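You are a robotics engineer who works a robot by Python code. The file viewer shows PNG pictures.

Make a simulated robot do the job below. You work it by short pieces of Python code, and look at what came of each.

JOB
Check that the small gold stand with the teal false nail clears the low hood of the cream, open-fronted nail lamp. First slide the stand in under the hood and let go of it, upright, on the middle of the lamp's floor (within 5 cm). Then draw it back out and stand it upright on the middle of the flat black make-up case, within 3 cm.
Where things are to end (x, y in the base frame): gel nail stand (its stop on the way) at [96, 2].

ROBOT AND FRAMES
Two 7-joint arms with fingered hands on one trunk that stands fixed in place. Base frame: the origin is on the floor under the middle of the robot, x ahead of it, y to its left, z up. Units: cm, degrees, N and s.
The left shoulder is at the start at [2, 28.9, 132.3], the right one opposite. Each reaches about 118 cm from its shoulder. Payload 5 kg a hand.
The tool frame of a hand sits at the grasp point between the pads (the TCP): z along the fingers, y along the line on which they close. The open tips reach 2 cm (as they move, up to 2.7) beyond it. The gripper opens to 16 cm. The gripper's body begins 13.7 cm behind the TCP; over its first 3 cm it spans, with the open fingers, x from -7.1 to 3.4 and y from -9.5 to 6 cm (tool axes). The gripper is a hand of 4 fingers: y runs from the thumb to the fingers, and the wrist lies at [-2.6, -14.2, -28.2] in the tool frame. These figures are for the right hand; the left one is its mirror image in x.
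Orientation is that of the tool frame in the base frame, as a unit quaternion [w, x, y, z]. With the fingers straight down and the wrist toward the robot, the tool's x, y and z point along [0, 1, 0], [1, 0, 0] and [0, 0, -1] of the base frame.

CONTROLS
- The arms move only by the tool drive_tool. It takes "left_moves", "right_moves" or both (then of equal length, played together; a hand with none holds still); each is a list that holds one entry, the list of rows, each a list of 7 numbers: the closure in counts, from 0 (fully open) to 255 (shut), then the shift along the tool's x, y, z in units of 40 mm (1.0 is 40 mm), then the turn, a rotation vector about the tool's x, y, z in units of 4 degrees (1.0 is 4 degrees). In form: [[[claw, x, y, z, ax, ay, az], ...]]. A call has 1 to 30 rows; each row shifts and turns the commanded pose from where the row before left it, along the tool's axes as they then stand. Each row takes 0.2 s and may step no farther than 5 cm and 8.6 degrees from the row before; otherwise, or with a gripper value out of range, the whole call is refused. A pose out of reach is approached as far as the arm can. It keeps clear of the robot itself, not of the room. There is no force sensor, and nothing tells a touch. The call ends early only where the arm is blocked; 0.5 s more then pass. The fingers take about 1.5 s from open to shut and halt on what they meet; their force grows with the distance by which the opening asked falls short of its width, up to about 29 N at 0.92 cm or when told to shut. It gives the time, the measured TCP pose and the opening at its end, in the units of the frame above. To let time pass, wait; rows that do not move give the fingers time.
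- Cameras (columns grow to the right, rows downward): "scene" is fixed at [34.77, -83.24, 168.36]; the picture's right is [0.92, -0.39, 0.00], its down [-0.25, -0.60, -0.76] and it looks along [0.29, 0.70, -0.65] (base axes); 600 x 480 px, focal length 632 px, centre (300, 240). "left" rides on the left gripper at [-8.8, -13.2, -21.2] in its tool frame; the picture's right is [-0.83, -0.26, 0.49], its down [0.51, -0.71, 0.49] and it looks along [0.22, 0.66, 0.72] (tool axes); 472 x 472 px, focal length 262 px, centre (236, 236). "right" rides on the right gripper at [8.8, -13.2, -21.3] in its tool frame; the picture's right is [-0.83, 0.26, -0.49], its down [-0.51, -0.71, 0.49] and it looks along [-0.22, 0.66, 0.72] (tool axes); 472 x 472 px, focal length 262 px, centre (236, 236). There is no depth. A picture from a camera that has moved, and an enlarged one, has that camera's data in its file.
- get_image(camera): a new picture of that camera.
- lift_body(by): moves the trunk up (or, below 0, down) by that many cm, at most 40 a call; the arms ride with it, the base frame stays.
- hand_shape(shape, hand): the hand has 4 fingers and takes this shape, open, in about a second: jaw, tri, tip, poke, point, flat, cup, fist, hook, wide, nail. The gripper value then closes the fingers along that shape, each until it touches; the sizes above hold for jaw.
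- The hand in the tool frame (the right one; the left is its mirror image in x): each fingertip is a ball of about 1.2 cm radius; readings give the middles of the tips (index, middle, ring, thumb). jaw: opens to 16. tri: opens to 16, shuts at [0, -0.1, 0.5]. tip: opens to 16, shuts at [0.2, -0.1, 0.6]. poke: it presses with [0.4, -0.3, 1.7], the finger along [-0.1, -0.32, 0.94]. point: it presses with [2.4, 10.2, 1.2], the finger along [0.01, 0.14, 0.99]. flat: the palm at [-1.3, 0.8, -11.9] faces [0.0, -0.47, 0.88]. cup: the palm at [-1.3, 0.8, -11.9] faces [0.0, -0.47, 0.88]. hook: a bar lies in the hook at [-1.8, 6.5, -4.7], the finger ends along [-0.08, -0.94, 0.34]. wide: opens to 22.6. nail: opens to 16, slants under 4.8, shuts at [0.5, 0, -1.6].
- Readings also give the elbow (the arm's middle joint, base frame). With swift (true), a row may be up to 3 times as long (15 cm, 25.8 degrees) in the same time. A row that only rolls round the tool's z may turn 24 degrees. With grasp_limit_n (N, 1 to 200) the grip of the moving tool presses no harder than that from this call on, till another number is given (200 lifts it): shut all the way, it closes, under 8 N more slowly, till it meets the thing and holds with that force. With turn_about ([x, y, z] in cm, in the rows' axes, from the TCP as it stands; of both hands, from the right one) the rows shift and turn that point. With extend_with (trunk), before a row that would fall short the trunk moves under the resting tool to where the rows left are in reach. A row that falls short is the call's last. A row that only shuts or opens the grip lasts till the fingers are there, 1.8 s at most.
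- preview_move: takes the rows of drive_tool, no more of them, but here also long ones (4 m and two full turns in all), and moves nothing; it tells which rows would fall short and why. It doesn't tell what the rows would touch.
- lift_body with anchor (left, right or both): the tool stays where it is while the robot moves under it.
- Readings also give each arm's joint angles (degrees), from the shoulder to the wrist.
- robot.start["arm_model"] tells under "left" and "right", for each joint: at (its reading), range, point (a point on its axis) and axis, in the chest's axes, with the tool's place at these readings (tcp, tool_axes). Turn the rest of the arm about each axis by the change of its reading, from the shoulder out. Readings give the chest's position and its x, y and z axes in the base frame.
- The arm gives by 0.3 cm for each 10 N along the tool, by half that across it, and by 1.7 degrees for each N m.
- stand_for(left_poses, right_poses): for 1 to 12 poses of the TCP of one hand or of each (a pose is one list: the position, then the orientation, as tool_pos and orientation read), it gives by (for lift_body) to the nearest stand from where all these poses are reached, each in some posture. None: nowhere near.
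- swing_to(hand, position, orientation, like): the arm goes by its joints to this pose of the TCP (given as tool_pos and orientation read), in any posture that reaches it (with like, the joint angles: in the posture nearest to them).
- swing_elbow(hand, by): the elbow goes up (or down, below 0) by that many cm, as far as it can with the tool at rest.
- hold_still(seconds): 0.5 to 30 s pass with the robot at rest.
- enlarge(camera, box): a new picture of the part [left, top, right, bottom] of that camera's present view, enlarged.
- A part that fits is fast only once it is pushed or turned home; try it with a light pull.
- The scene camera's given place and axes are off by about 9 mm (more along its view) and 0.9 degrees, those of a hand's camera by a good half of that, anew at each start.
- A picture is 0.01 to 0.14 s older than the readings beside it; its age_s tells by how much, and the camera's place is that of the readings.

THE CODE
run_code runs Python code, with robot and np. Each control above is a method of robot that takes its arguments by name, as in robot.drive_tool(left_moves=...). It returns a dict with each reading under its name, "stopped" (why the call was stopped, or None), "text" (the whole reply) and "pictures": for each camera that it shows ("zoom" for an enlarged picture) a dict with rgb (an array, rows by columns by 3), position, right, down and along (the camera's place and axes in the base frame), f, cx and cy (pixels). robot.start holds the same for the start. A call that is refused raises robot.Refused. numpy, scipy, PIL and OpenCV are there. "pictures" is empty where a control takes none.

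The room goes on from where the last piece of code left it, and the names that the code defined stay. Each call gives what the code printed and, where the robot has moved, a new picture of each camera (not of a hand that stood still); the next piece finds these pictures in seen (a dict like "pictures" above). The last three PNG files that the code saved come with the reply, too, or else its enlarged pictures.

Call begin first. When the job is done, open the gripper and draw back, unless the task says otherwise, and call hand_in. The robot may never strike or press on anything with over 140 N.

Request:
begin()

```text
The code runs in /workdir/runs/start0.
time_s: 0.0
left_tool_pos: [78.71, 34.48, 107.12]
left_orientation: [-0.001, 0.706, 0.708, -0.001]
left_width: 15.97
left_shape: jaw
left_fingertips: [[-1.17, 9.05, 0.5], [1.96, 9.21, 0.59], [4.74, 9.32, 0.05], [0.01, -9.4, 0.28]]
left_joint angles: [140.1, 10.0, -1.2, 97.3, -10.9, -5.3, 0.8]
left_elbow: [32.91, 36.98, 163.77]
right_tool_pos: [40.59, -63.67, 106.38]
right_orientation: [0.0, 0.707, 0.707, 0.001]
right_width: 15.96
right_shape: jaw
right_fingertips: [[1.13, 9.15, 0.56], [-1.89, 9.23, 0.65], [-4.88, 9.23, -0.02], [0.02, -9.26, 0.33]]
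right_joint angles: [144.5, 10.3, -62.6, 127.8, -85.2, 55.8, 44.6]
right_elbow: [28.52, -39.7, 166.97]
trunk travel left (down, up): [-32.5, 36.5]
chest position: [0.88, -0.15, 132.29]
chest axes: [[1.0, 0.0, -0.0068], [0.0, 1.0, 0.0013], [0.0068, -0.0013, 1.0]]
at 0 s; pictures: scene, right, left
```

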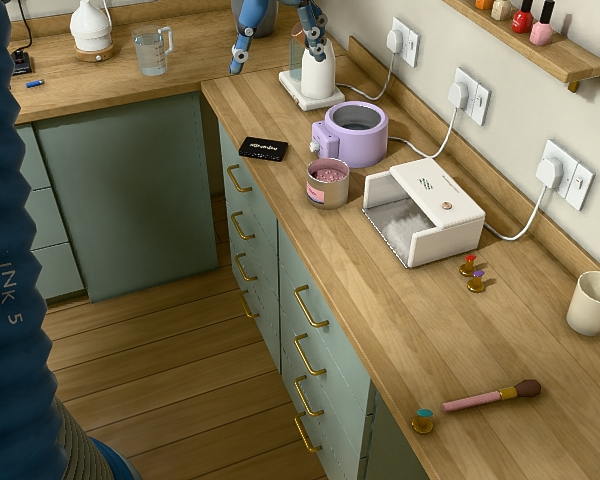

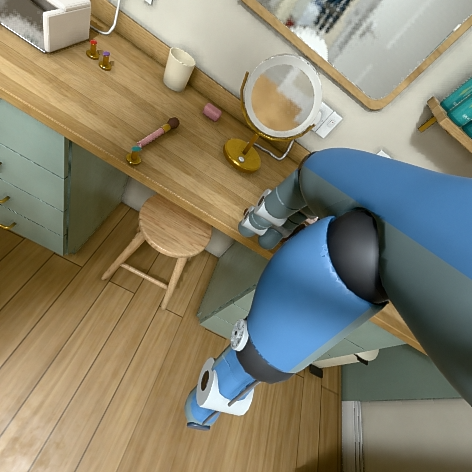

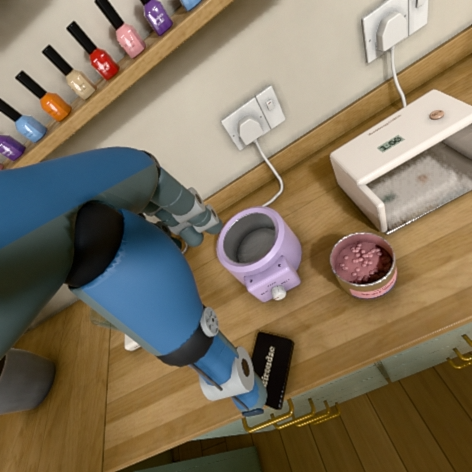

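```python
import numpy as np, json
from PIL import Image
print(robot.start.keys())
for k,v in robot.start['pictures'].items():
    print(k,{a:b for a,b in v.items() if a!='rgb'})
print(robot.start['arm_model'])
S0=robot.start['pictures']
def save(p,name): Image.fromarray(p['rgb']).save(name)
z1=robot.enlarge(camera='scene',box=[340,140,500,280])['pictures']['zoom'];save(z1,'z1.png')
z2=robot.enlarge(camera='scene',box=[380,370,480,450])['pictures']['zoom'];save(z2,'z2.png')
z3=robot.enlarge(camera='left',box=[310,80,470,240])['pictures']['zoom'];save(z3,'z3.png')
for z in (z1,z2,z3): print({a:b for a,b in z.items() if a!='rgb'}, z['rgb'].shape)
```

```text
dict_keys(['stopped', 'text', 'time_s', 'left_tool_pos', 'left_orientation', 'left_width', 'left_shape', 'left_fingertips', 'left_joint angles', 'left_elbow', 'right_tool_pos', 'right_orientation', 'right_width', 'right_shape', 'right_fingertips', 'right_joint angles', 'right_elbow', 'trunk travel left (down, up)', 'chest position', 'chest axes', 'pictures', 'arm_model'])
scene {'position': array([ 34.77, -83.24, 168.36]), 'right': array([ 0.9209, -0.3897,  0.    ]), 'down': array([-0.2549, -0.6024, -0.7564]), 'along': array([ 0.2948,  0.6966, -0.6541]), 'f': 632.3, 'cx': 300.0, 'cy': 240.0, 'age_s': 0.111}
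right {'position': array([ 27.35, -54.97, 127.62]), 'right': array([ 0.2597, -0.8348,  0.4856]), 'down': array([-0.7098, -0.5059, -0.4901]), 'along': array([ 0.6548, -0.2174, -0.7239]), 'f': 261.5, 'cx': 236.0, 'cy': 236.0, 'age_s': 0.041}
left {'position': array([ 65.19,  25.58, 128.36]), 'right': array([-0.2583, -0.8341, -0.4876]), 'down': array([-0.7104,  0.506 , -0.4892]), 'along': array([ 0.6547,  0.2199, -0.7232]), 'f': 261.5, 'cx': 236.0, 'cy': 236.0, 'age_s': 0.04}
{'left': {'at': [140.06, 10.01, -1.2, 97.33, -10.9, -5.31, 0.84], 'range': [[-66.0, 170.0], [-23.0, 147.0], [-147.0, 147.0], [2.0, 144.0], [-164.0, 164.0], [-115.0, 115.0], [-172.0, 172.0]], 'point': [[1.09, 21.0, 0.07], [1.09, 29.08, 0.06], [9.51, 31.43, 10.25], [31.8, 36.97, 31.79], [43.31, 37.55, 24.46], [62.46, 37.47, 3.94], [65.82, 37.46, -0.41]], 'axis': [[0.0, -1.0, 0.0013], [-0.7711, 0.0008, 0.6368], [-0.6271, -0.1749, -0.7591], [-0.1269, 0.9844, -0.122], [-0.6823, 0.0026, 0.731], [-0.0115, -0.9999, -0.0072], [-0.6117, 0.0014, 0.7911]], 'slides': [False, False, False, False, False, False, False], 'tcp': [77.05, 34.78, -24.07], 'tool_axes': [[-0.0001, 1.0, -0.0018], [0.9999, 0.0001, 0.0125], [0.0125, -0.0018, -0.9999]]}, 'right': {'at': [144.46, 10.3, -62.57, 127.79, -85.16, 55.77, 44.58], 'range': [[-66.0, 170.0], [-23.0, 147.0], [-147.0, 147.0], [2.0, 144.0], [-164.0, 164.0], [-115.0, 115.0], [-172.0, 172.0]], 'point': [[1.09, -20.65, 0.13], [1.09, -28.73, 0.14], [8.69, -31.12, 10.94], [27.41, -39.71, 34.76], [27.96, -49.73, 25.5], [24.55, -66.06, 2.93], [27.92, -66.07, -1.42]], 'axis': [[0.0, -1.0, 0.0013], [0.8177, -0.0008, -0.5757], [0.5664, -0.1777, 0.8047], [0.7732, 0.4527, -0.4442], [-0.1215, -0.5816, -0.8043], [0.555, -0.7116, 0.4307], [0.612, -0.0013, -0.7908]], 'slides': [False, False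, False, False, False, False, False], 'tcp': [39.16, -63.46, -25.09], 'tool_axes': [[0.0001, 1.0, -0.0016], [0.9999, 0.0, 0.0129], [0.0129, -0.0016, -0.9999]]}}
{'position': array([ 34.77, -83.24, 168.36]), 'right': array([ 0.9209, -0.3897,  0.    ]), 'down': array([-0.2549, -0.6024, -0.7564]), 'along': array([ 0.2948,  0.6966, -0.6541]), 'f': 2167.8, 'cx': -111.4, 'cy': 342.9, 'age_s': 0.111} (480, 600, 3)
{'position': array([ 34.77, -83.24, 168.36]), 'right': array([ 0.9209, -0.3897,  0.    ]), 'down': array([-0.2549, -0.6024, -0.7564]), 'along': array([ 0.2948,  0.6966, -0.6541]), 'f': 3793.6, 'cx': -480.0, 'cy': -780.0, 'age_s': 0.111} (480, 600, 3)
{'position': array([ 65.19,  25.58, 128.36]), 'right': array([-0.2583, -0.8341, -0.4876]), 'down': array([-0.7104,  0.506 , -0.4892]), 'along': array([ 0.6547,  0.2199, -0.7232]), 'f': 771.5, 'cx': -218.3, 'cy': 460.2, 'age_s': 0.04} (472, 472, 3)
at 0 s; pictures: z1.png, z2.png, z3.png
```

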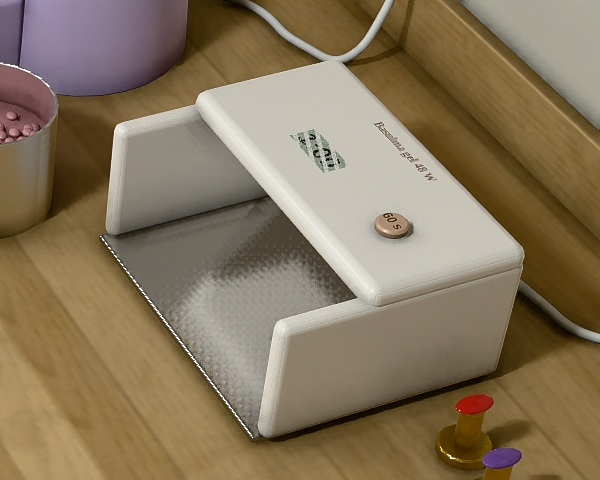

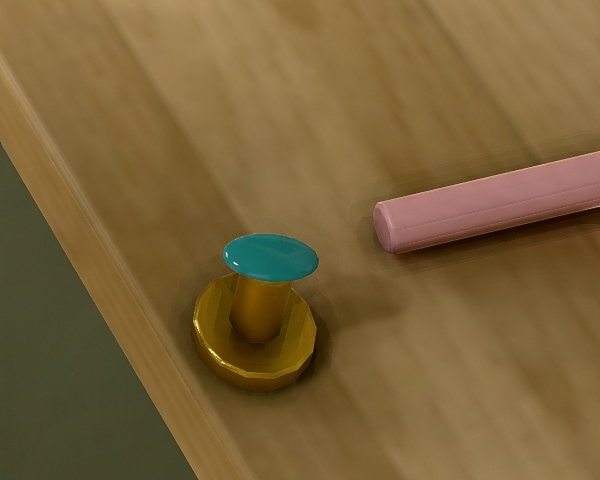

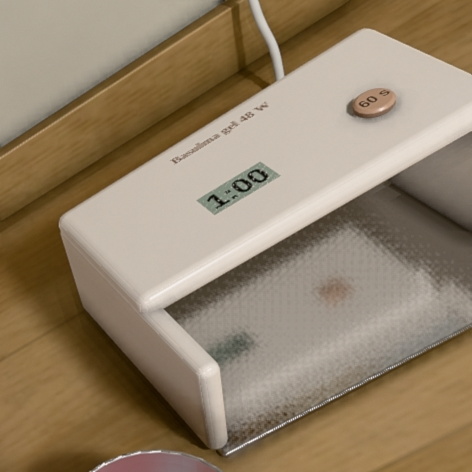

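```python
def ray(p,u,v):
    d=p['along']+p['right']*(u-p['cx'])/p['f']+p['down']*(v-p['cy'])/p['f']
    return np.array(p['position'],float), d/np.linalg.norm(d)
def tri(*obs):
    A=np.zeros((3,3));b=np.zeros(3);R=[]
    for p,u,v in obs:
        o,d=ray(p,u,v);M=np.eye(3)-np.outer(d,d);A+=M;b+=M@o;R.append((o,M))
    x=np.linalg.solve(A,b)
    return x.round(2),[round(float(np.linalg.norm(M@(x-o))),2) for o,M in R]
def onz(p,u,v,z):
    o,d=ray(p,u,v);return (o+d*(z-o[2])/d[2]).round(2)
def proj(p,X):
    r=np.array(X,float)-p['position'];w=r@p['along']
    return np.array([p['cx']+p['f']*(r@p['right'])/w,p['cy']+p['f']*(r@p['down'])/w]).round(1)
def zoom(cam,box,name):
    z=robot.enlarge(camera=cam,box=box)['pictures']['zoom'];save(z,name);return z
print('button',tri((z1,392,223),(z3,374,100)))
print('floor front left',tri((z1,103,237),(z3,226,455)))
print('hood front left',tri((z1,203,97),(z3,146,300)))
print('hood back left',tri((z1,337,62),(z3,62,222)))
print('hood back right',tri((z1,521,252),(z3,366,31)))
print('wall front left top',tri((z1,120,126),(z3,209,367)))
z4=zoom('right',[95,115,175,195],'z4.png')
z5=zoom('right',[0,0,120,120],'z5.png')
z6=zoom('scene',[220,110,320,190],'z6.png')
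```

```text
button (array([99.93, -2.94, 91.02]), [0.66, 0.66])
floor front left (array([89.89, 13.09, 81.59]), [0.75, 0.75])
hood front left (array([96.32, 13.06, 90.62]), [0.78, 0.78])
hood back left (array([106.19,  13.25,  90.32]), [0.97, 0.97])
hood back right (array([106.1 ,  -7.19,  90.02]), [0.69, 0.69])
wall front left top (array([90.48, 13.02, 90.15]), [0.72, 0.72])
at 0 s; pictures: z4.png, z5.png, z6.png
```

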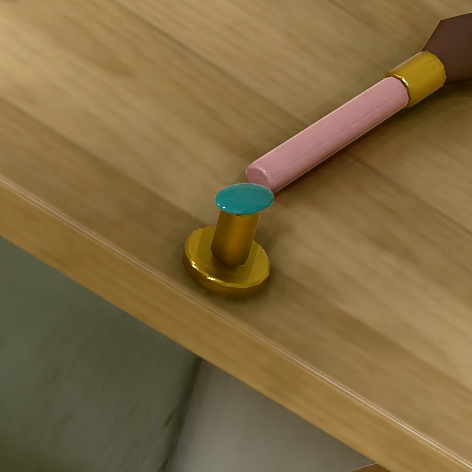

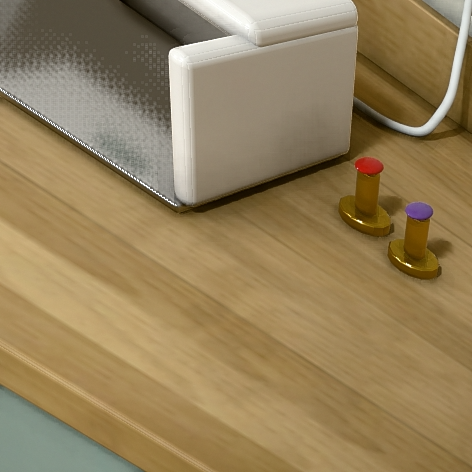

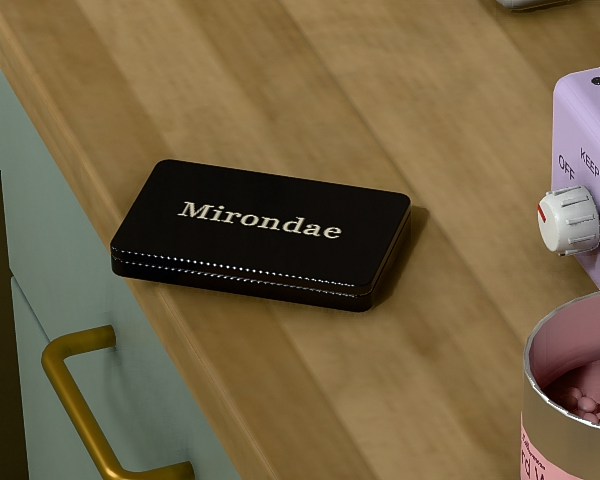

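```python
print('nail',tri((z2,271,256),(z4,245,198)))
print('base',tri((z2,255,327),(z4,227,255)))
print('red nail',tri((z1,474,403),(z5,369,165)))
print('purple nail',tri((z1,502,457),(z5,419,211)))
print('floor front right',tri((z1,254,440),(z5,181,210)))
print('wall front right top',tri((z1,283,327),(z5,183,55)))
print('hood front right',tri((z1,378,298),(z5,260,36)))
print('back right bottom',tri((z1,497,372),(z5,349,156)))
z7=zoom('left',[225,320,325,420],'z7.png')
z8=zoom('scene',[290,90,410,220],'z8.png')
z9=zoom('left',[310,210,420,320],'z9.png')
```

```text
nail (array([ 74.94, -38.58,  83.19]), [0.33, 0.33])
base (array([ 74.92, -38.56,  80.  ]), [0.28, 0.28])
red nail (array([103.1 , -10.23,  82.27]), [0.21, 0.21])
purple nail (array([101.92, -14.71,  82.28]), [0.22, 0.22])
floor front right (array([92.06, -4.7 , 78.37]), [0.35, 0.35])
wall front right top (array([92.67, -4.87, 87.41]), [0.2, 0.2])
hood front right (array([98.69, -5.31, 87.95]), [0.22, 0.22])
back right bottom (array([109.28,  -4.98,  78.23]), [0.25, 0.25])
at 0 s; pictures: z7.png, z8.png, z9.png
```

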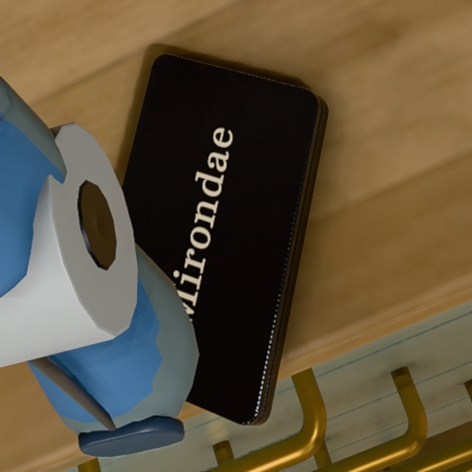

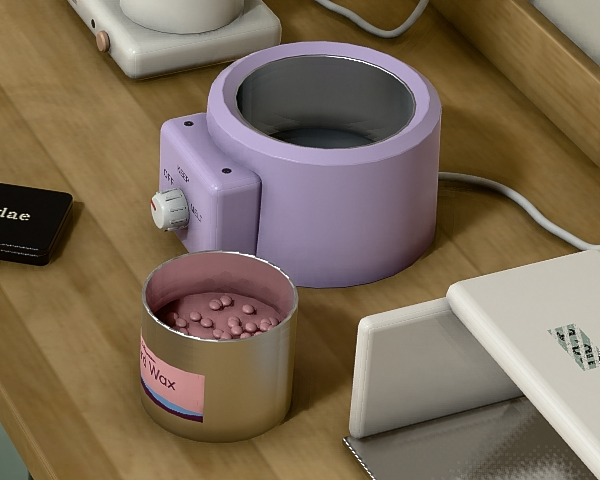

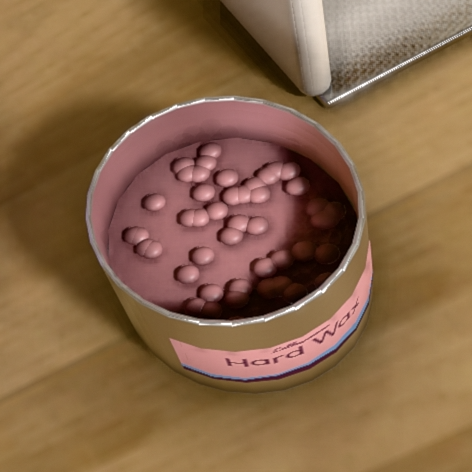

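```python
from scipy.spatial.transform import Rotation as Rot
def q2R(q): return Rot.from_quat([q[1],q[2],q[3],q[0]]).as_matrix()
def R2q(R):
    q=Rot.from_matrix(R).as_quat();return [float(q[3]),float(q[0]),float(q[1]),float(q[2])]
ST=dict(robot.start)
def upd(r):
    for k,v in r.items():
        if k not in('pictures','text'): ST[k]=v
    return r
def pose(h): return np.array(ST[h+'_tool_pos'],float), q2R(ST[h+'_orientation'])
CL={'left':0,'right':0}
def mkrows(p0,R0,p1,R1,c0,c1,step=3.0,astep=6.0):
    rv=Rot.from_matrix(R0.T@R1).as_rotvec()
    n=int(max(1,np.ceil(np.linalg.norm(p1-p0)/step),np.ceil(np.degrees(np.linalg.norm(rv))/astep)))
    rows=[];R=R0.copy();dp=(p1-p0)/n;dR=Rot.from_rotvec(rv/n).as_matrix()
    for i in range(n):
        rows.append([float(c0+(c1-c0)*(i+1)/n)]+list(map(float,R.T@dp/4))+list(map(float,np.degrees(rv/n)/4)))
        R=R@dR
    return rows
def show(h):
    print(h,ST[h+'_tool_pos'],ST[h+'_orientation'],'w',ST[h+'_width'],'j',ST[h+'_joint angles'],'el',ST[h+'_elbow'],'t',ST['time_s'])
def move(h,p1=None,R1=None,c=None,step=3.0,astep=6.0,quiet=False,**kw):
    p0,R0=pose(h)
    p1=p0 if p1 is None else np.array(p1,float);R1=R0 if R1 is None else R1
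    c1=CL[h] if c is None else c
    rows=mkrows(p0,R0,p1,R1,CL[h],c1,step,astep)
    for i in range(0,len(rows),30):
        r=upd(robot.drive_tool(**{h+'_moves':[rows[i:i+30]]},**kw))
        if r['stopped']: print('STOPPED',r['stopped']);break
    CL[h]=c1
    if not quiet: show(h)
    return r
def prev(h,wps):
    p0,R0=pose(h);rows=[]
    for p1,R1 in wps:
        p1=np.array(p1,float)
        rows+=mkrows(p0,R0,p1,R1,CL[h],CL[h],step=400,astep=180);p0,R0=p1,R1
    r=robot.preview_move(**{h+'_moves':[rows]});print(r['text']);return r
for s in ['tip','nail','tri','tip']:
    r=upd(robot.hand_shape(shape=s,hand='right'));print(s,r['right_fingertips'],r['right_width'])
print(r['text'])
```

```text
tip [[0.02, 9.06, 0.38], [-1.63, -0.64, -6.62], [-4.48, -1.07, -8.26], [0.02, -9.26, 0.33]] 15.21
nail [[0.02, 9.06, 0.38], [-1.61, -0.6, -7.35], [-4.51, -1.09, -8.72], [0.02, -9.26, 0.33]] 15.21
tri [[1.36, 9.01, 0.61], [-1.52, 7.93, 0.7], [-4.51, -1.09, -8.72], [0.02, -9.26, 0.33]] 15.33
tip [[0.03, 8.79, 0.56], [-1.63, -0.53, -7.09], [-4.51, -1.09, -8.72], [0.02, -9.26, 0.33]] 15.47
time_s: 4.3
left_tool_pos: [78.75, 34.48, 107.14]
left_orientation: [-0.002, 0.706, 0.708, 0.0]
left_width: 15.97
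left_shape: jaw
left_fingertips: [[-1.17, 9.05, 0.5], [1.96, 9.21, 0.59], [4.74, 9.32, 0.05], [0.01, -9.4, 0.28]]
left_joint angles: [140.0, 9.9, -1.2, 97.2, -10.9, -5.5, 0.9]
left_elbow: [33.02, 36.8, 163.77]
right_tool_pos: [40.57, -63.79, 106.37]
right_orientation: [-0.001, 0.707, 0.707, 0.0]
right_width: 15.47
right_shape: tip
right_fingertips: [[0.03, 8.79, 0.56], [-1.63, -0.53, -7.09], [-4.51, -1.09, -8.72], [0.02, -9.26, 0.33]]
right_joint angles: [144.4, 10.2, -62.6, 127.7, -85.3, 55.7, 44.8]
right_elbow: [28.69, -39.87, 167.15]
trunk travel left (down, up): [-32.5, 36.5]
chest position: [0.88, -0.15, 132.29]
chest axes: [[1.0, 0.0, -0.0067], [0.0, 1.0, 0.0013], [0.0067, -0.0013, 1.0]]
at 4 s; pictures: scene, right
```

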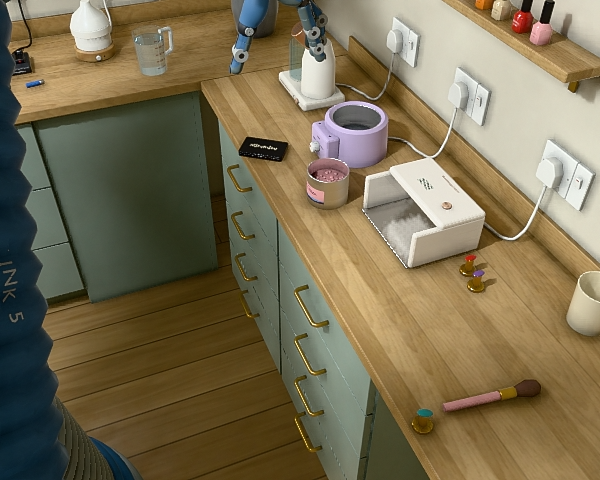

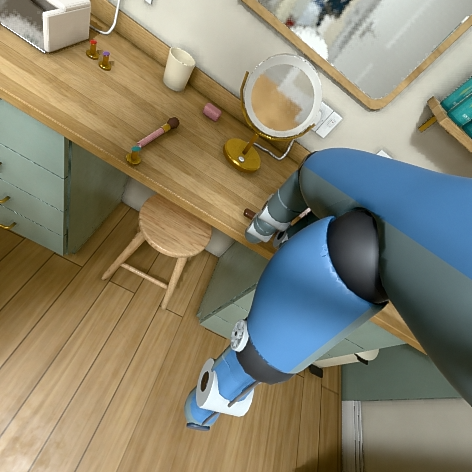

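```python
def ori(pitch,yaw=0,xup=False,roll=0):
    t=np.radians(pitch)
    z=np.array([np.cos(t),0,-np.sin(t)]);y=np.array([0,-1.,0]) if xup else np.array([0,1.,0])
    R=np.column_stack([np.cross(y,z),y,z])
    return Rot.from_euler('z',yaw,degrees=True).as_matrix()@R@Rot.from_euler('z',roll,degrees=True).as_matrix()
pts=[[74,-39,82],[85,2,84],[96,2,82],[77,33,84]]
for h in ['right','left']:
  for xup in (False,True):
    for pitch in (25,45):
        R=ori(pitch,0,xup)
        out=[]
        for sub in ([0,1,2,3],[0],[2],[3]):
            try:
                r=robot.stand_for(**{h+'_poses':[list(pts[i])+R2q(R) for i in sub]});out.append(r['text'].replace('\n',' ')[:90])
            except robot.Refused as e: out.append('ref '+str(e))
        print(h,'xup',xup,pitch,out)
```

```text
right xup False 25 ['by: -30.0', 'by: 0.0', 'by: -30.0', 'by: -30.0']
right xup False 45 ['by: -20.0', 'by: 0.0', 'by: -20.0', 'by: -20.0']
right xup True 25 ['by: None', 'by: 0.0', 'by: -30.0', 'by: None']
right xup True 45 ['by: None', 'by: 0.0', 'by: None', 'by: None']
left xup False 25 ['by: None', 'by: None', 'by: -30.0', 'by: 0.0']
left xup False 45 ['by: None', 'by: None', 'by: None', 'by: 0.0']
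left xup True 25 ['by: -30.0', 'by: -30.0', 'by: -30.0', 'by: 0.0']
left xup True 45 ['by: -20.0', 'by: -20.0', 'by: -20.0', 'by: 0.0']
at 4 s; pictures: scene
```

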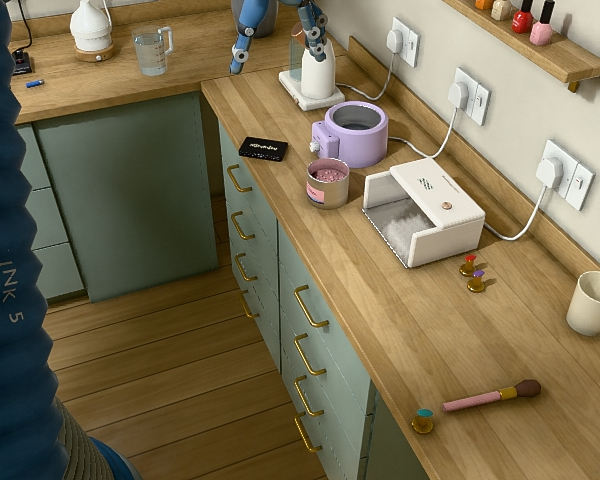

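```python
VIEWS=[]
def snap(cam,name=None):
    p=robot.get_image(camera=cam)['pictures'][cam]
    p=dict(p);p['cam']=cam
    if cam!='scene': p['tp'],p['tR']=pose(cam)
    VIEWS.append(p)
    if name: save(p,name)
    return p
def zoom(cam,box,name=None):
    p=dict(robot.enlarge(camera=cam,box=[int(b) for b in box])['pictures']['zoom']);p['cam']=cam
    if cam!='scene': p['tp'],p['tR']=pose(cam)
    VIEWS.append(p)
    if name: save(p,name)
    return p
for z,c in ((z1,'scene'),(z2,'scene'),(z3,'left'),(z4,'right'),(z5,'right'),(z6,'scene'),(z7,'left'),(z8,'scene'),(z9,'left')):
    z['cam']=c
    if c!='scene': z['tp']=np.array(robot.start[c+'_tool_pos']);z['tR']=q2R(robot.start[c+'_orientation'])
RD=np.array([[0,1,0],[1,0,0],[0,0,-1.]])
prev('right',[([66,-22,104],RD)])
move('right',[66,-22,104],RD,step=4)
a=snap('right')
print(proj(a,[97,2,84]),proj(a,[74,-39,82]))
```

```text
every row is in reach
right fingertips at the last pose, as now bent (base frame): [[74.7, -21.8, 103.7], [65.4, -23.4, 111.3], [64.8, -26.3, 112.9], [56.6, -21.8, 103.9]]
right [66.06, -21.89, 104.2] [0.0, 0.707, 0.707, 0.0] w 15.97 j [147.2, -16.4, -5.0, 120.1, -44.1, 14.9, 57.0] el [28.18, -16.75, 166.51] t 8.4
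[135.9 147.6] [267.5 335.4]
at 8 s; pictures: scene, right
```

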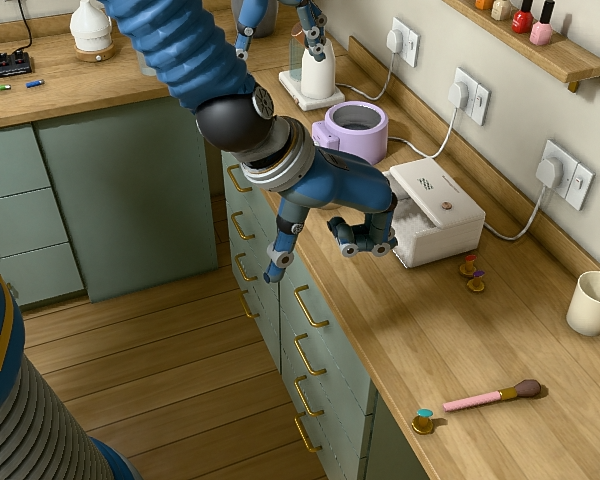

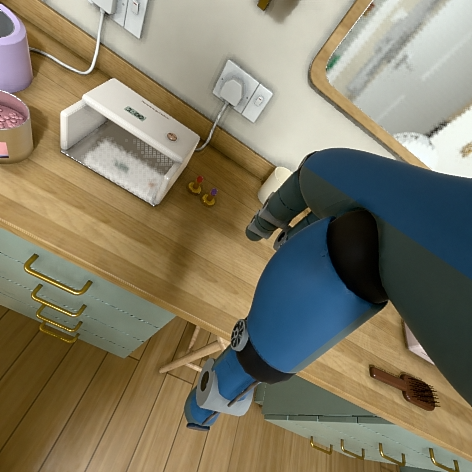

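```python
a1=zoom('right',[50,65,210,225],'a1.png')
a2=zoom('right',[145,140,225,220],'a2.png')
a3=zoom('scene',[240,120,420,300],'a3.png')
```

```text
at 8 s; pictures: a1.png, a2.png, a3.png
```

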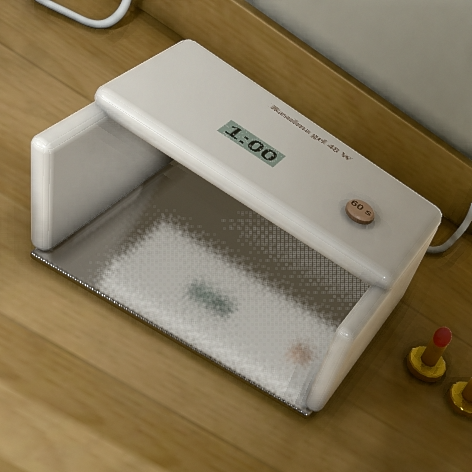

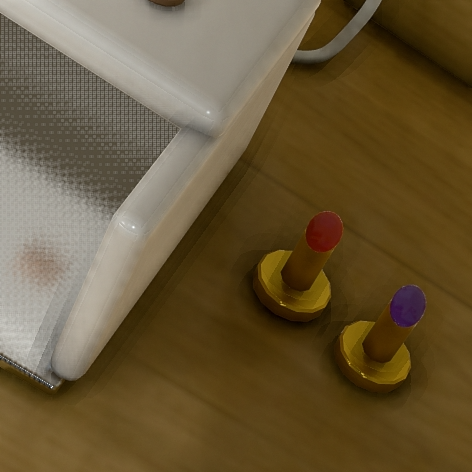

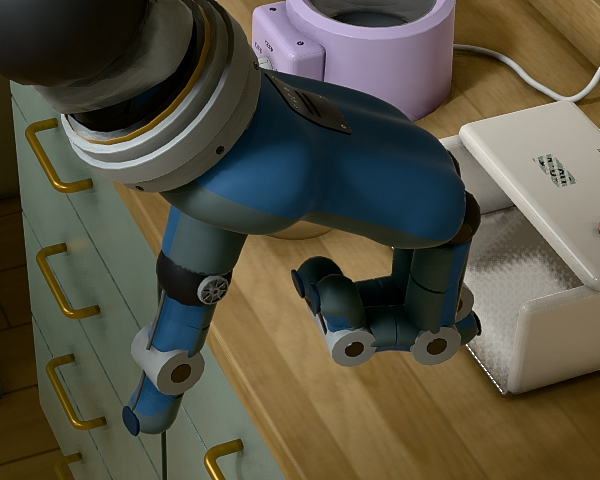

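```python
Rz=lambda a:Rot.from_euler('z',a,degrees=True).as_matrix()
move('right',[70,-42,98],Rz(35)@RD,step=4)
b=snap('right','b.png')
def zat(cam,X,half,name,ref):
    u,v=proj(ref,X);W,H=(600,480) if cam=='scene' else (472,472)
    u=min(max(u,half),W-half);v=min(max(v,half),H-half)
    return zoom(cam,[u-half,v-half,u+half,v+half],name)
b1=zat('right',[97,-1,84],70,'b1.png',b)
b2=zat('right',[74,-39,82],40,'b2.png',b)
```

```text
right [70.15, -42.12, 97.96] [-0.002, 0.462, 0.887, 0.002] w 15.97 j [133.5, 16.1, -15.9, 97.8, -107.0, 33.3, 59.4] el [35.43, -41.91, 159.28] t 10.7
at 11 s; pictures: scene, right, b.png, b1.png, b2.png
```

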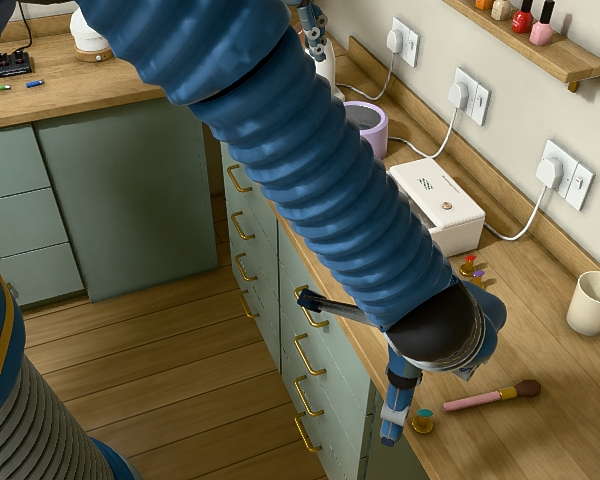

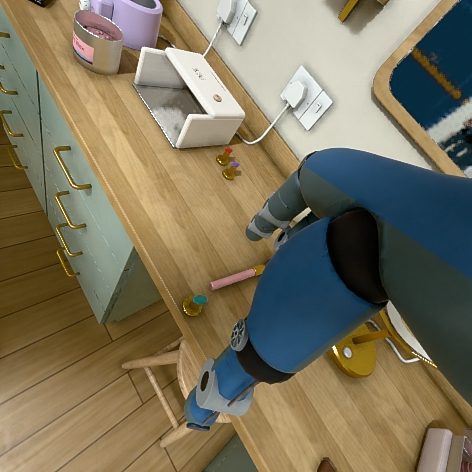

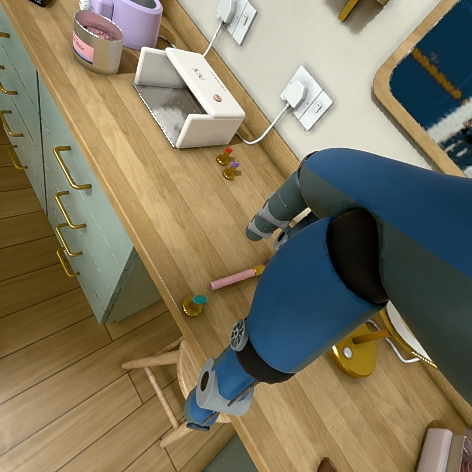

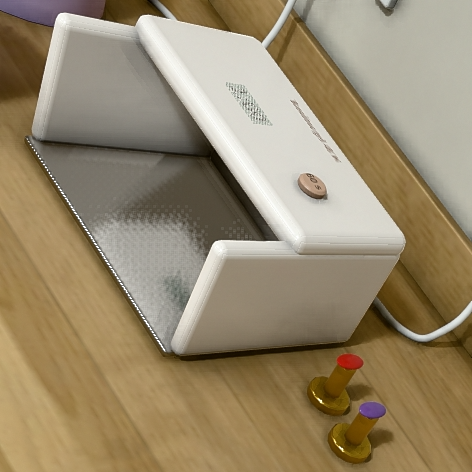

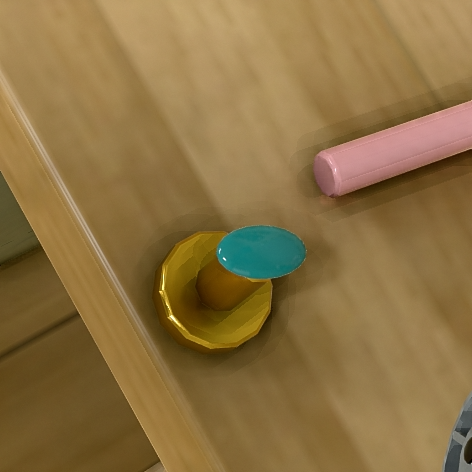

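```python
move('left',[66,46,108],Rz(-15)@RD,step=4)
c=snap('left')
c1=zat('left',[97,0,84],60,'c1.png',c)
c2=zat('left',[78,33,81],45,'c2.png',c)
```

```text
left [65.8, 46.27, 108.08] [0.003, 0.793, 0.609, 0.0] w 15.98 j [155.4, 36.9, -5.5, 109.9, -27.1, -9.4, -19.9] el [20.06, 55.91, 163.31] t 13.2
at 13 s; pictures: scene, left, c1.png, c2.png
```

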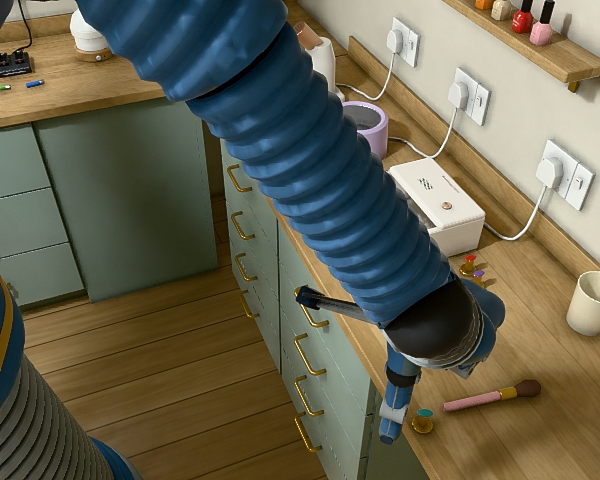

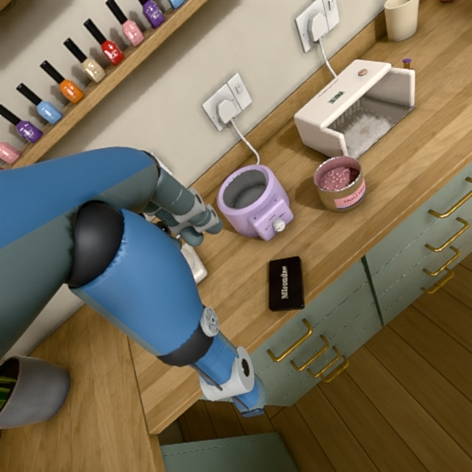

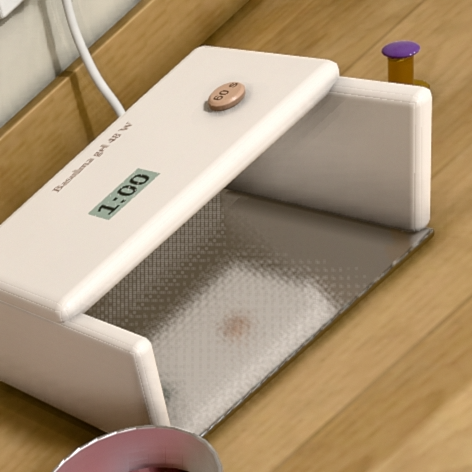

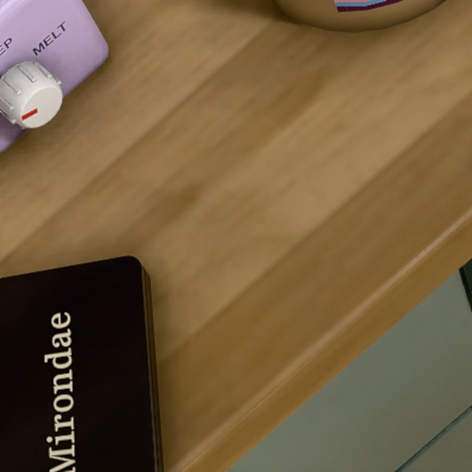

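```python
c3=zoom('left',[245,243,325,323],'c3.png')
from scipy.optimize import least_squares
OBS={
 'button':[(z1,392,223),(z3,374,100),(a1,360,209),(b1,313,184),(c1,226,94)],
 'disp':[(z1,318,151),(z3,239,188),(a1,251,144),(b1,249,104),(c1,124,195)],
 'red':[(z1,474,403),(z5,369,165),(a2,324,231),(b1,350,361)],
 'purple':[(z1,502,457),(z5,419,211),(a2,407,305),(b1,372,409),(c1,401,48)],
 'teal':[(z2,271,256),(z4,245,198),(b2,261,251)],
 'tealbase':[(z2,255,325),(z4,227,255),(b2,216,288)],
 'brushend':[(z2,385,227),(z4,259,179),(b2,324,174)],
 'floorFL':[(z1,101,236),(z3,225,456),(a1,32,253),(b1,26,138)],
 'floorFR':[(z1,254,439),(z5,180,209),(a2,54,390),(b1,166,352),(c1,433,230)],
 'case_e':[(z6,334,233),(z7,223,135),(c2,61,319)],
}
def corr(p,x):
    # x: dict cam-> 6 vec (shift cm in camera axes, rot deg)
    e=x[p['cam']];C=np.column_stack([p['right'],p['down'],p['along']])
    q=dict(p);q['position']=p['position']+C@e[:3]
    C2=C@Rot.from_rotvec(np.radians(e[3:])).as_matrix()
    q['right'],q['down'],q['along']=C2.T
    return q
def projf(p,X):
    r=np.array(X,float)-p['position'];w=r@p['along']
    return np.array([p['cx']+p['f']*(r@p['right'])/w,p['cy']+p['f']*(r@p['down'])/w])
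def ba(verbose=True):
    global CAL,PT
    names=list(OBS);X0=np.concatenate([np.zeros(18)]+[tri(*OBS[n])[0] for n in names])
    def res(v,det=False):
        x={'scene':v[:6],'left':v[6:12],'right':v[12:18]};r=[];D={}
        for i,n in enumerate(names):
            X=v[18+3*i:21+3*i];D[n]=[]
            for p,u,w in OBS[n]:
                q=corr(p,x);dist=np.linalg.norm(X-q['position'])
                e=(projf(q,X)-[u,w])/p['f']*dist
                D[n].append(round(float(np.linalg.norm(e)),2))
                r+=list(e/(0.05+0.0012*dist))
        r+=list(v[:3]/[.6,.6,1.0])+list(v[3:6]/.6)+list(v[6:9]/.35)+list(v[9:12]/.35)+list(v[12:15]/.35)+list(v[15:18]/.35)
        return D if det else np.array(r)
    s=least_squares(res,X0);v=s.x
    CAL={'scene':v[:6],'left':v[6:12],'right':v[12:18]}
    cov=np.linalg.inv(s.jac.T@s.jac);sd=np.sqrt(np.diag(cov))
    PT={n:v[18+3*i:21+3*i] for i,n in enumerate(names)};D=res(v,True)
    if verbose:
        for k in CAL: print(k,CAL[k].round(2))
        for i,n in enumerate(names): print(n,PT[n].round(2),'sd',sd[18+3*i:21+3*i].round(2),D[n])
ba()
K=lambda p:corr(p,CAL)
def T(*obs): return tri(*[(K(p),u,v) for p,u,v in obs])
```

```text
scene [-0.04 -0.06  1.06 -0.85 -0.31 -0.43]
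left [ 0.52  0.13 -0.37  0.09  0.51 -0.03]
right [ 0.17 -0.3   0.16 -0.25  0.13 -0.15]
button [98.73 -3.86 90.59] sd [0.15 0.15 0.33] [0.02, 0.05, 0.02, 0.02, 0.06]
disp [98.7   4.12 90.16] sd [0.15 0.15 0.33] [0.02, 0.04, 0.07, 0.07, 0.04]
red [ 99.59 -12.96  84.1 ] sd [0.21 0.17 0.37] [0.04, 0.06, 0.02, 0.06]
purple [ 98.65 -17.11  84.01] sd [0.15 0.15 0.36] [0.05, 0.05, 0.01, 0.03, 0.02]
teal [ 73.37 -39.74  84.57] sd [0.29 0.13 0.44] [0.03, 0.03, 0.02]
tealbase [ 73.36 -39.73  81.49] sd [0.29 0.13 0.45] [0.07, 0.08, 0.04]
brushend [ 78.   -38.51  81.49] sd [0.32 0.14 0.47] [0.05, 0.05, 0.02]
floorFL [88.93 12.11 80.45] sd [0.13 0.17 0.36] [0.2, 0.04, 0.12, 0.13]
floorFR [88.89 -7.85 80.53] sd [0.12 0.15 0.34] [0.1, 0.13, 0.05, 0.09, 0.04]
case_e [79.11 39.59 81.9 ] sd [0.18 0.22 0.39] [0.09, 0.04, 0.05]
at 13 s; pictures: c3.png
```

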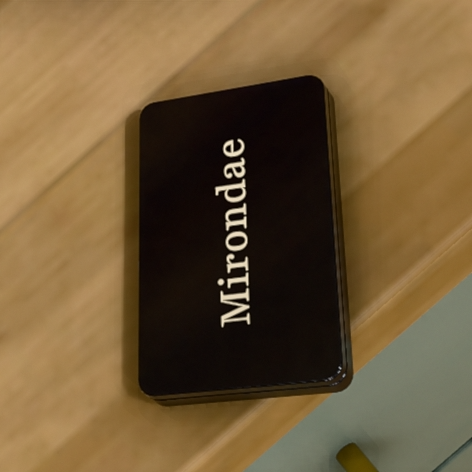

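```python
print('hood/wall junction right outer',T((z1,379,306),(b1,302,254),(z5,258,46)))
print('hood front bottom x right wall inner',T((z1,359,298),(b1,278,240),(a2,181,126)))
print('hood front bottom x left wall',T((z1,196,105),(a1,96,101),(b1,135,26)))
print('hood front right top',T((z1,378,294),(b1,302,238),(a2,210,115)))
print('inner back-left floor corner',T((a1,178,163),(b1,211,156)))
print('inner back-right floor corner',T((z3,388,184),(c1,224,190)), onz(K(c1),224,190,80.6))
print('wall FR top',T((z1,283,326),(b1,219,250),(a2,128,224),(c1,422,95)))
print('wall FL top',T((z1,120,128),(b1,62,19),(a1,40,143),(c1,141,345)))
cs=[onz(K(c3),u,v,81.9) for u,v in [(140,105),(323,73),(346,383),(139,397)]];print('case',cs,np.mean(cs,0))
cs=[onz(K(z6),u,v,81.9) for u,v in [(160,158),(414,195),(368,289),(107,248)]];print('case',cs,np.mean(cs,0))
print('tin rim centre',T((z8,221,296),(z9,227,210)))
zz=T((z8,221,296),(z9,227,210))[0][2]
print([onz(K(z9),u,v,zz) for u,v in [(87,205),(367,225),(215,97),(230,323)]])
print('counter edge',[onz(K(b2),u,v,80.4) for u,v in [(10,100),(215,465)]],[onz(K(c3),u,v,80.4) for u,v in [(460,290),(270,450)]])
print('base rim',[onz(K(b2),u,v,81.4) for u,v in [(160,290),(272,292),(215,231),(215,348)]])
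print('nail',[onz(K(b2),u,v,84.57) for u,v in [(216,251),(307,251),(261,225),(261,278)]])
print('stem',[onz(K(z2),u,v,82) for u,v in [(231,315),(283,320)]])
print('base lower front edge in z2', [onz(K(z2),252,389,z) for z in (80.2,80.4,80.6)], onz(K(z2),252,374,81.4))
```

```text
hood/wall junction right outer (array([95.42, -8.3 , 88.97]), [0.04, 0.13, 0.11])
hood front bottom x right wall inner (array([94.71, -7.1 , 88.85]), [0.12, 0.19, 0.07])
hood front bottom x left wall (array([94.88, 12.27, 89.19]), [0.09, 0.03, 0.11])
hood front right top (array([95.52, -7.78, 89.5 ]), [0.1, 0.18, 0.12])
inner back-left floor corner (array([103.25,  10.66,  81.39]), [0.16, 0.16])
inner back-right floor corner (array([97.62, -3.06, 85.5 ]), [0.93, 0.93]) [103.66  -7.22  80.6 ]
wall FR top (array([89.58, -7.72, 88.81]), [0.09, 0.13, 0.04, 0.06])
wall FL top (array([89.52, 12.01, 88.97]), [0.11, 0.16, 0.08, 0.11])
case [array([83.02, 41.05, 81.9 ]), array([78.9 , 35.54, 81.9 ]), array([70.09, 42.04, 81.9 ]), array([74.34, 47.53, 81.9 ])] [76.5875 41.54   81.9   ]
case [array([74.48, 47.57, 81.9 ]), array([83.24, 40.97, 81.9 ]), array([79.03, 35.34, 81.9 ]), array([70.34, 42.04, 81.9 ])] [76.7725 41.48   81.9   ]
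tin rim centre (array([83.66, 19.05, 87.77]), [0.18, 0.18])
[array([86.25, 23.08, 87.77]), array([80.68, 15.76, 87.77]), array([87.71, 16.94, 87.77]), array([79.78, 21.24, 87.77])]
counter edge [array([ 71.48, -32.59,  80.4 ]), array([ 71.49, -43.52,  80.4 ])] [array([70.55, 37.38, 80.4 ]), array([70.72, 45.34, 80.4 ])]
base rim [array([ 72.06, -39.07,  81.4 ]), array([ 74.78, -40.59,  81.4 ]), array([ 74.23, -38.43,  81.4 ]), array([ 72.58, -41.06,  81.4 ])]
nail [array([ 72.33, -39.2 ,  84.57]), array([ 74.49, -40.32,  84.57]), array([ 73.74, -39.19,  84.57]), array([ 73.01, -40.32,  84.57])]
stem [array([ 72.69, -39.56,  82.  ]), array([ 73.85, -40.2 ,  82.  ])]
base lower front edge in z2 [array([ 72.87, -40.75,  80.2 ]), array([ 72.79, -40.85,  80.4 ]), array([ 72.7 , -40.95,  80.6 ])] [ 72.57 -40.95  81.4 ]
at 13 s; pictures: none, as the robot has not moved
```

```python
move('right',[66,-36,104],Rz(35)@RD,step=4)
r=upd(robot.lift_body(by=-25,anchor='both'));print(r['stopped']);show('left');show('right');print(ST['chest position'],ST['chest axes'])
prev('right',[([70,-25,102],ori(70,-20)),([72,-15,100],ori(30))])
```

```text
right [66.01, -35.94, 104.0] [0.003, 0.462, 0.887, -0.004] w 15.97 j [143.4, 11.1, -14.4, 109.1, -104.4, 29.5, 59.5] el [30.5, -38.29, 165.28] t 15.1
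None
left [65.8, 46.29, 108.07] [0.004, 0.795, 0.606, 0.0] w 15.98 j [170.7, 24.4, -8.3, 96.6, -3.0, -37.3, -33.1] el [12.14, 47.96, 146.9] t 20.4
right [65.99, -35.96, 104.1] [0.003, 0.462, 0.887, -0.004] w 15.97 j [158.4, -4.1, -27.0, 99.1, -123.2, 54.4, 91.6] el [21.31, -27.08, 148.01] t 20.4
[0.81, 0.05, 107.41] [[1.0, 0.0, -0.0063], [0.0, 1.0, -0.001], [0.0063, 0.001, 1.0]]
every row is in reach
right fingertips at the last pose, as now bent (base frame): [[72.4, -6.0, 99.8], [66.4, -15.7, 104.9], [66.7, -16.2, 108.2], [72.3, -24.4, 99.7]]
at 20 s; pictures: scene, right
```

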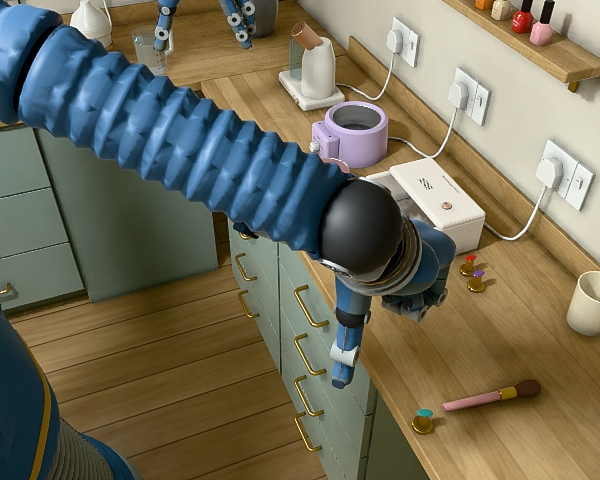

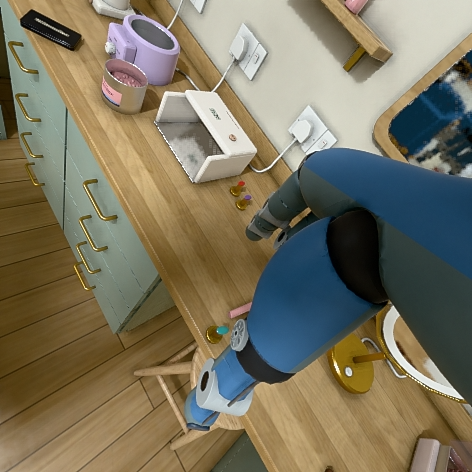

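```python
move('right',[70,-25,102],ori(70,-20),step=4)
move('right',[78,-5,100],ori(30),step=4)
move('right',c=225)
upd(robot.hold_still(seconds=0.6))
print(ST['right_width'],ST['right_fingertips'])
s=snap('scene');l=snap('left')
d1=zat('scene',[72,-5,105],75,'d1.png',s)
d2=zat('left',[72,-5,105],70,'d2.png',l)
```

```text
right [69.94, -24.97, 101.9] [0.171, 0.17, 0.97, -0.032] w 15.97 j [158.9, -2.1, -11.2, 100.6, -122.5, 47.2, 57.9] el [21.22, -28.03, 148.01] t 22.4
right [78.21, -5.01, 100.19] [0.5, 0.0, 0.866, 0.004] w 15.98 j [152.7, 0.2, 12.5, 112.0, -53.5, 31.6, -40.4] el [25.46, -28.38, 145.21] t 25.3
right [78.24, -5.05, 100.16] [0.5, 0.0, 0.866, 0.004] w 1.93 j [152.6, 0.3, 12.5, 111.9, -53.6, 31.6, -40.4] el [25.83, -28.58, 145.46] t 29.1
1.93 [[0.21, 2.26, 0.68], [-1.48, -0.58, -7.37], [-4.51, -1.09, -8.72], [-0.01, -2.32, 0.48]]
at 30 s; pictures: scene, right, d1.png, d2.png
```

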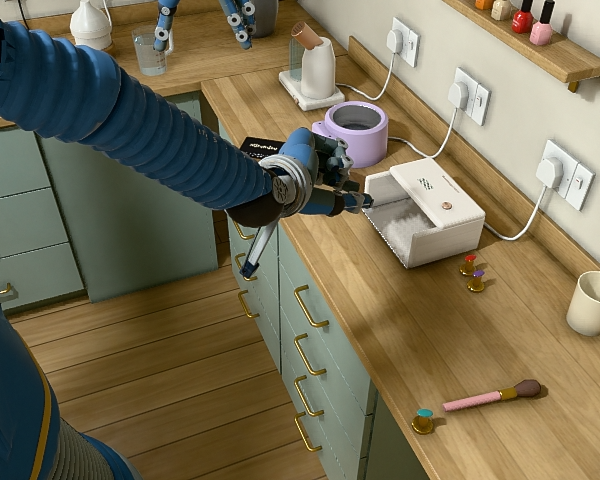

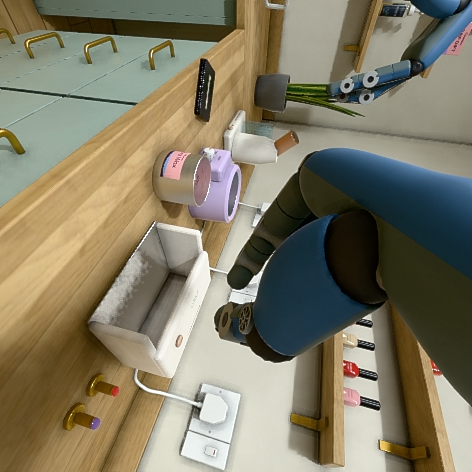

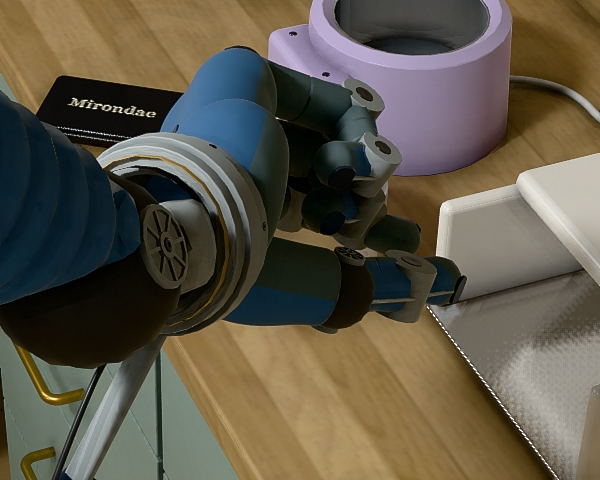

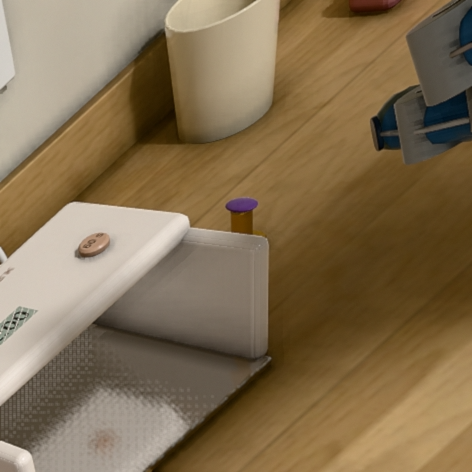

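```python
def intool(p,tp,tR):
    q=dict(K(p));q['position']=tR.T@(q['position']-tp)
    for k in('right','down','along'): q[k]=tR.T@q[k]
    return q
tpA,tRA=np.array([66.06,-21.89,104.2]),q2R([0,.707,.707,0])
tpD,tRD=pose('right')
A=intool(a3,tpA,tRA);D=intool(d1,tpD,tRD)
print('ring PIP disc',tri((A,436,346),(D,365,95)))
print('ring DIP disc',tri((A,353,349),(D,382,148)))
prev('left',[([68,44,104],Rz(-65)@RD)])
move('left',[68,44,104],Rz(-65)@RD,step=4)
l=snap('left')
d3=zat('left',[72,-5,105],60,'d3.png',l)
```

```text
ring PIP disc (array([-7.02,  2.99, -6.4 ]), [0.2, 0.2])
ring DIP disc (array([-6.23, -1.29, -7.09]), [0.25, 0.25])
every row is in reach
left fingertips at the last pose, as now bent (base frame): [[70.9, 35.1, 103.5], [73.6, 36.3, 103.4], [76.3, 37.4, 104.0], [64.0, 52.2, 103.7]]
left [68.15, 43.8, 103.93] [-0.004, 0.975, 0.22, 0.0] w 15.98 j [150.6, 39.3, 15.5, 75.3, -7.1, -66.8, -72.5] el [22.44, 56.68, 136.44] t 32.8
at 33 s; pictures: scene, left, d3.png
```

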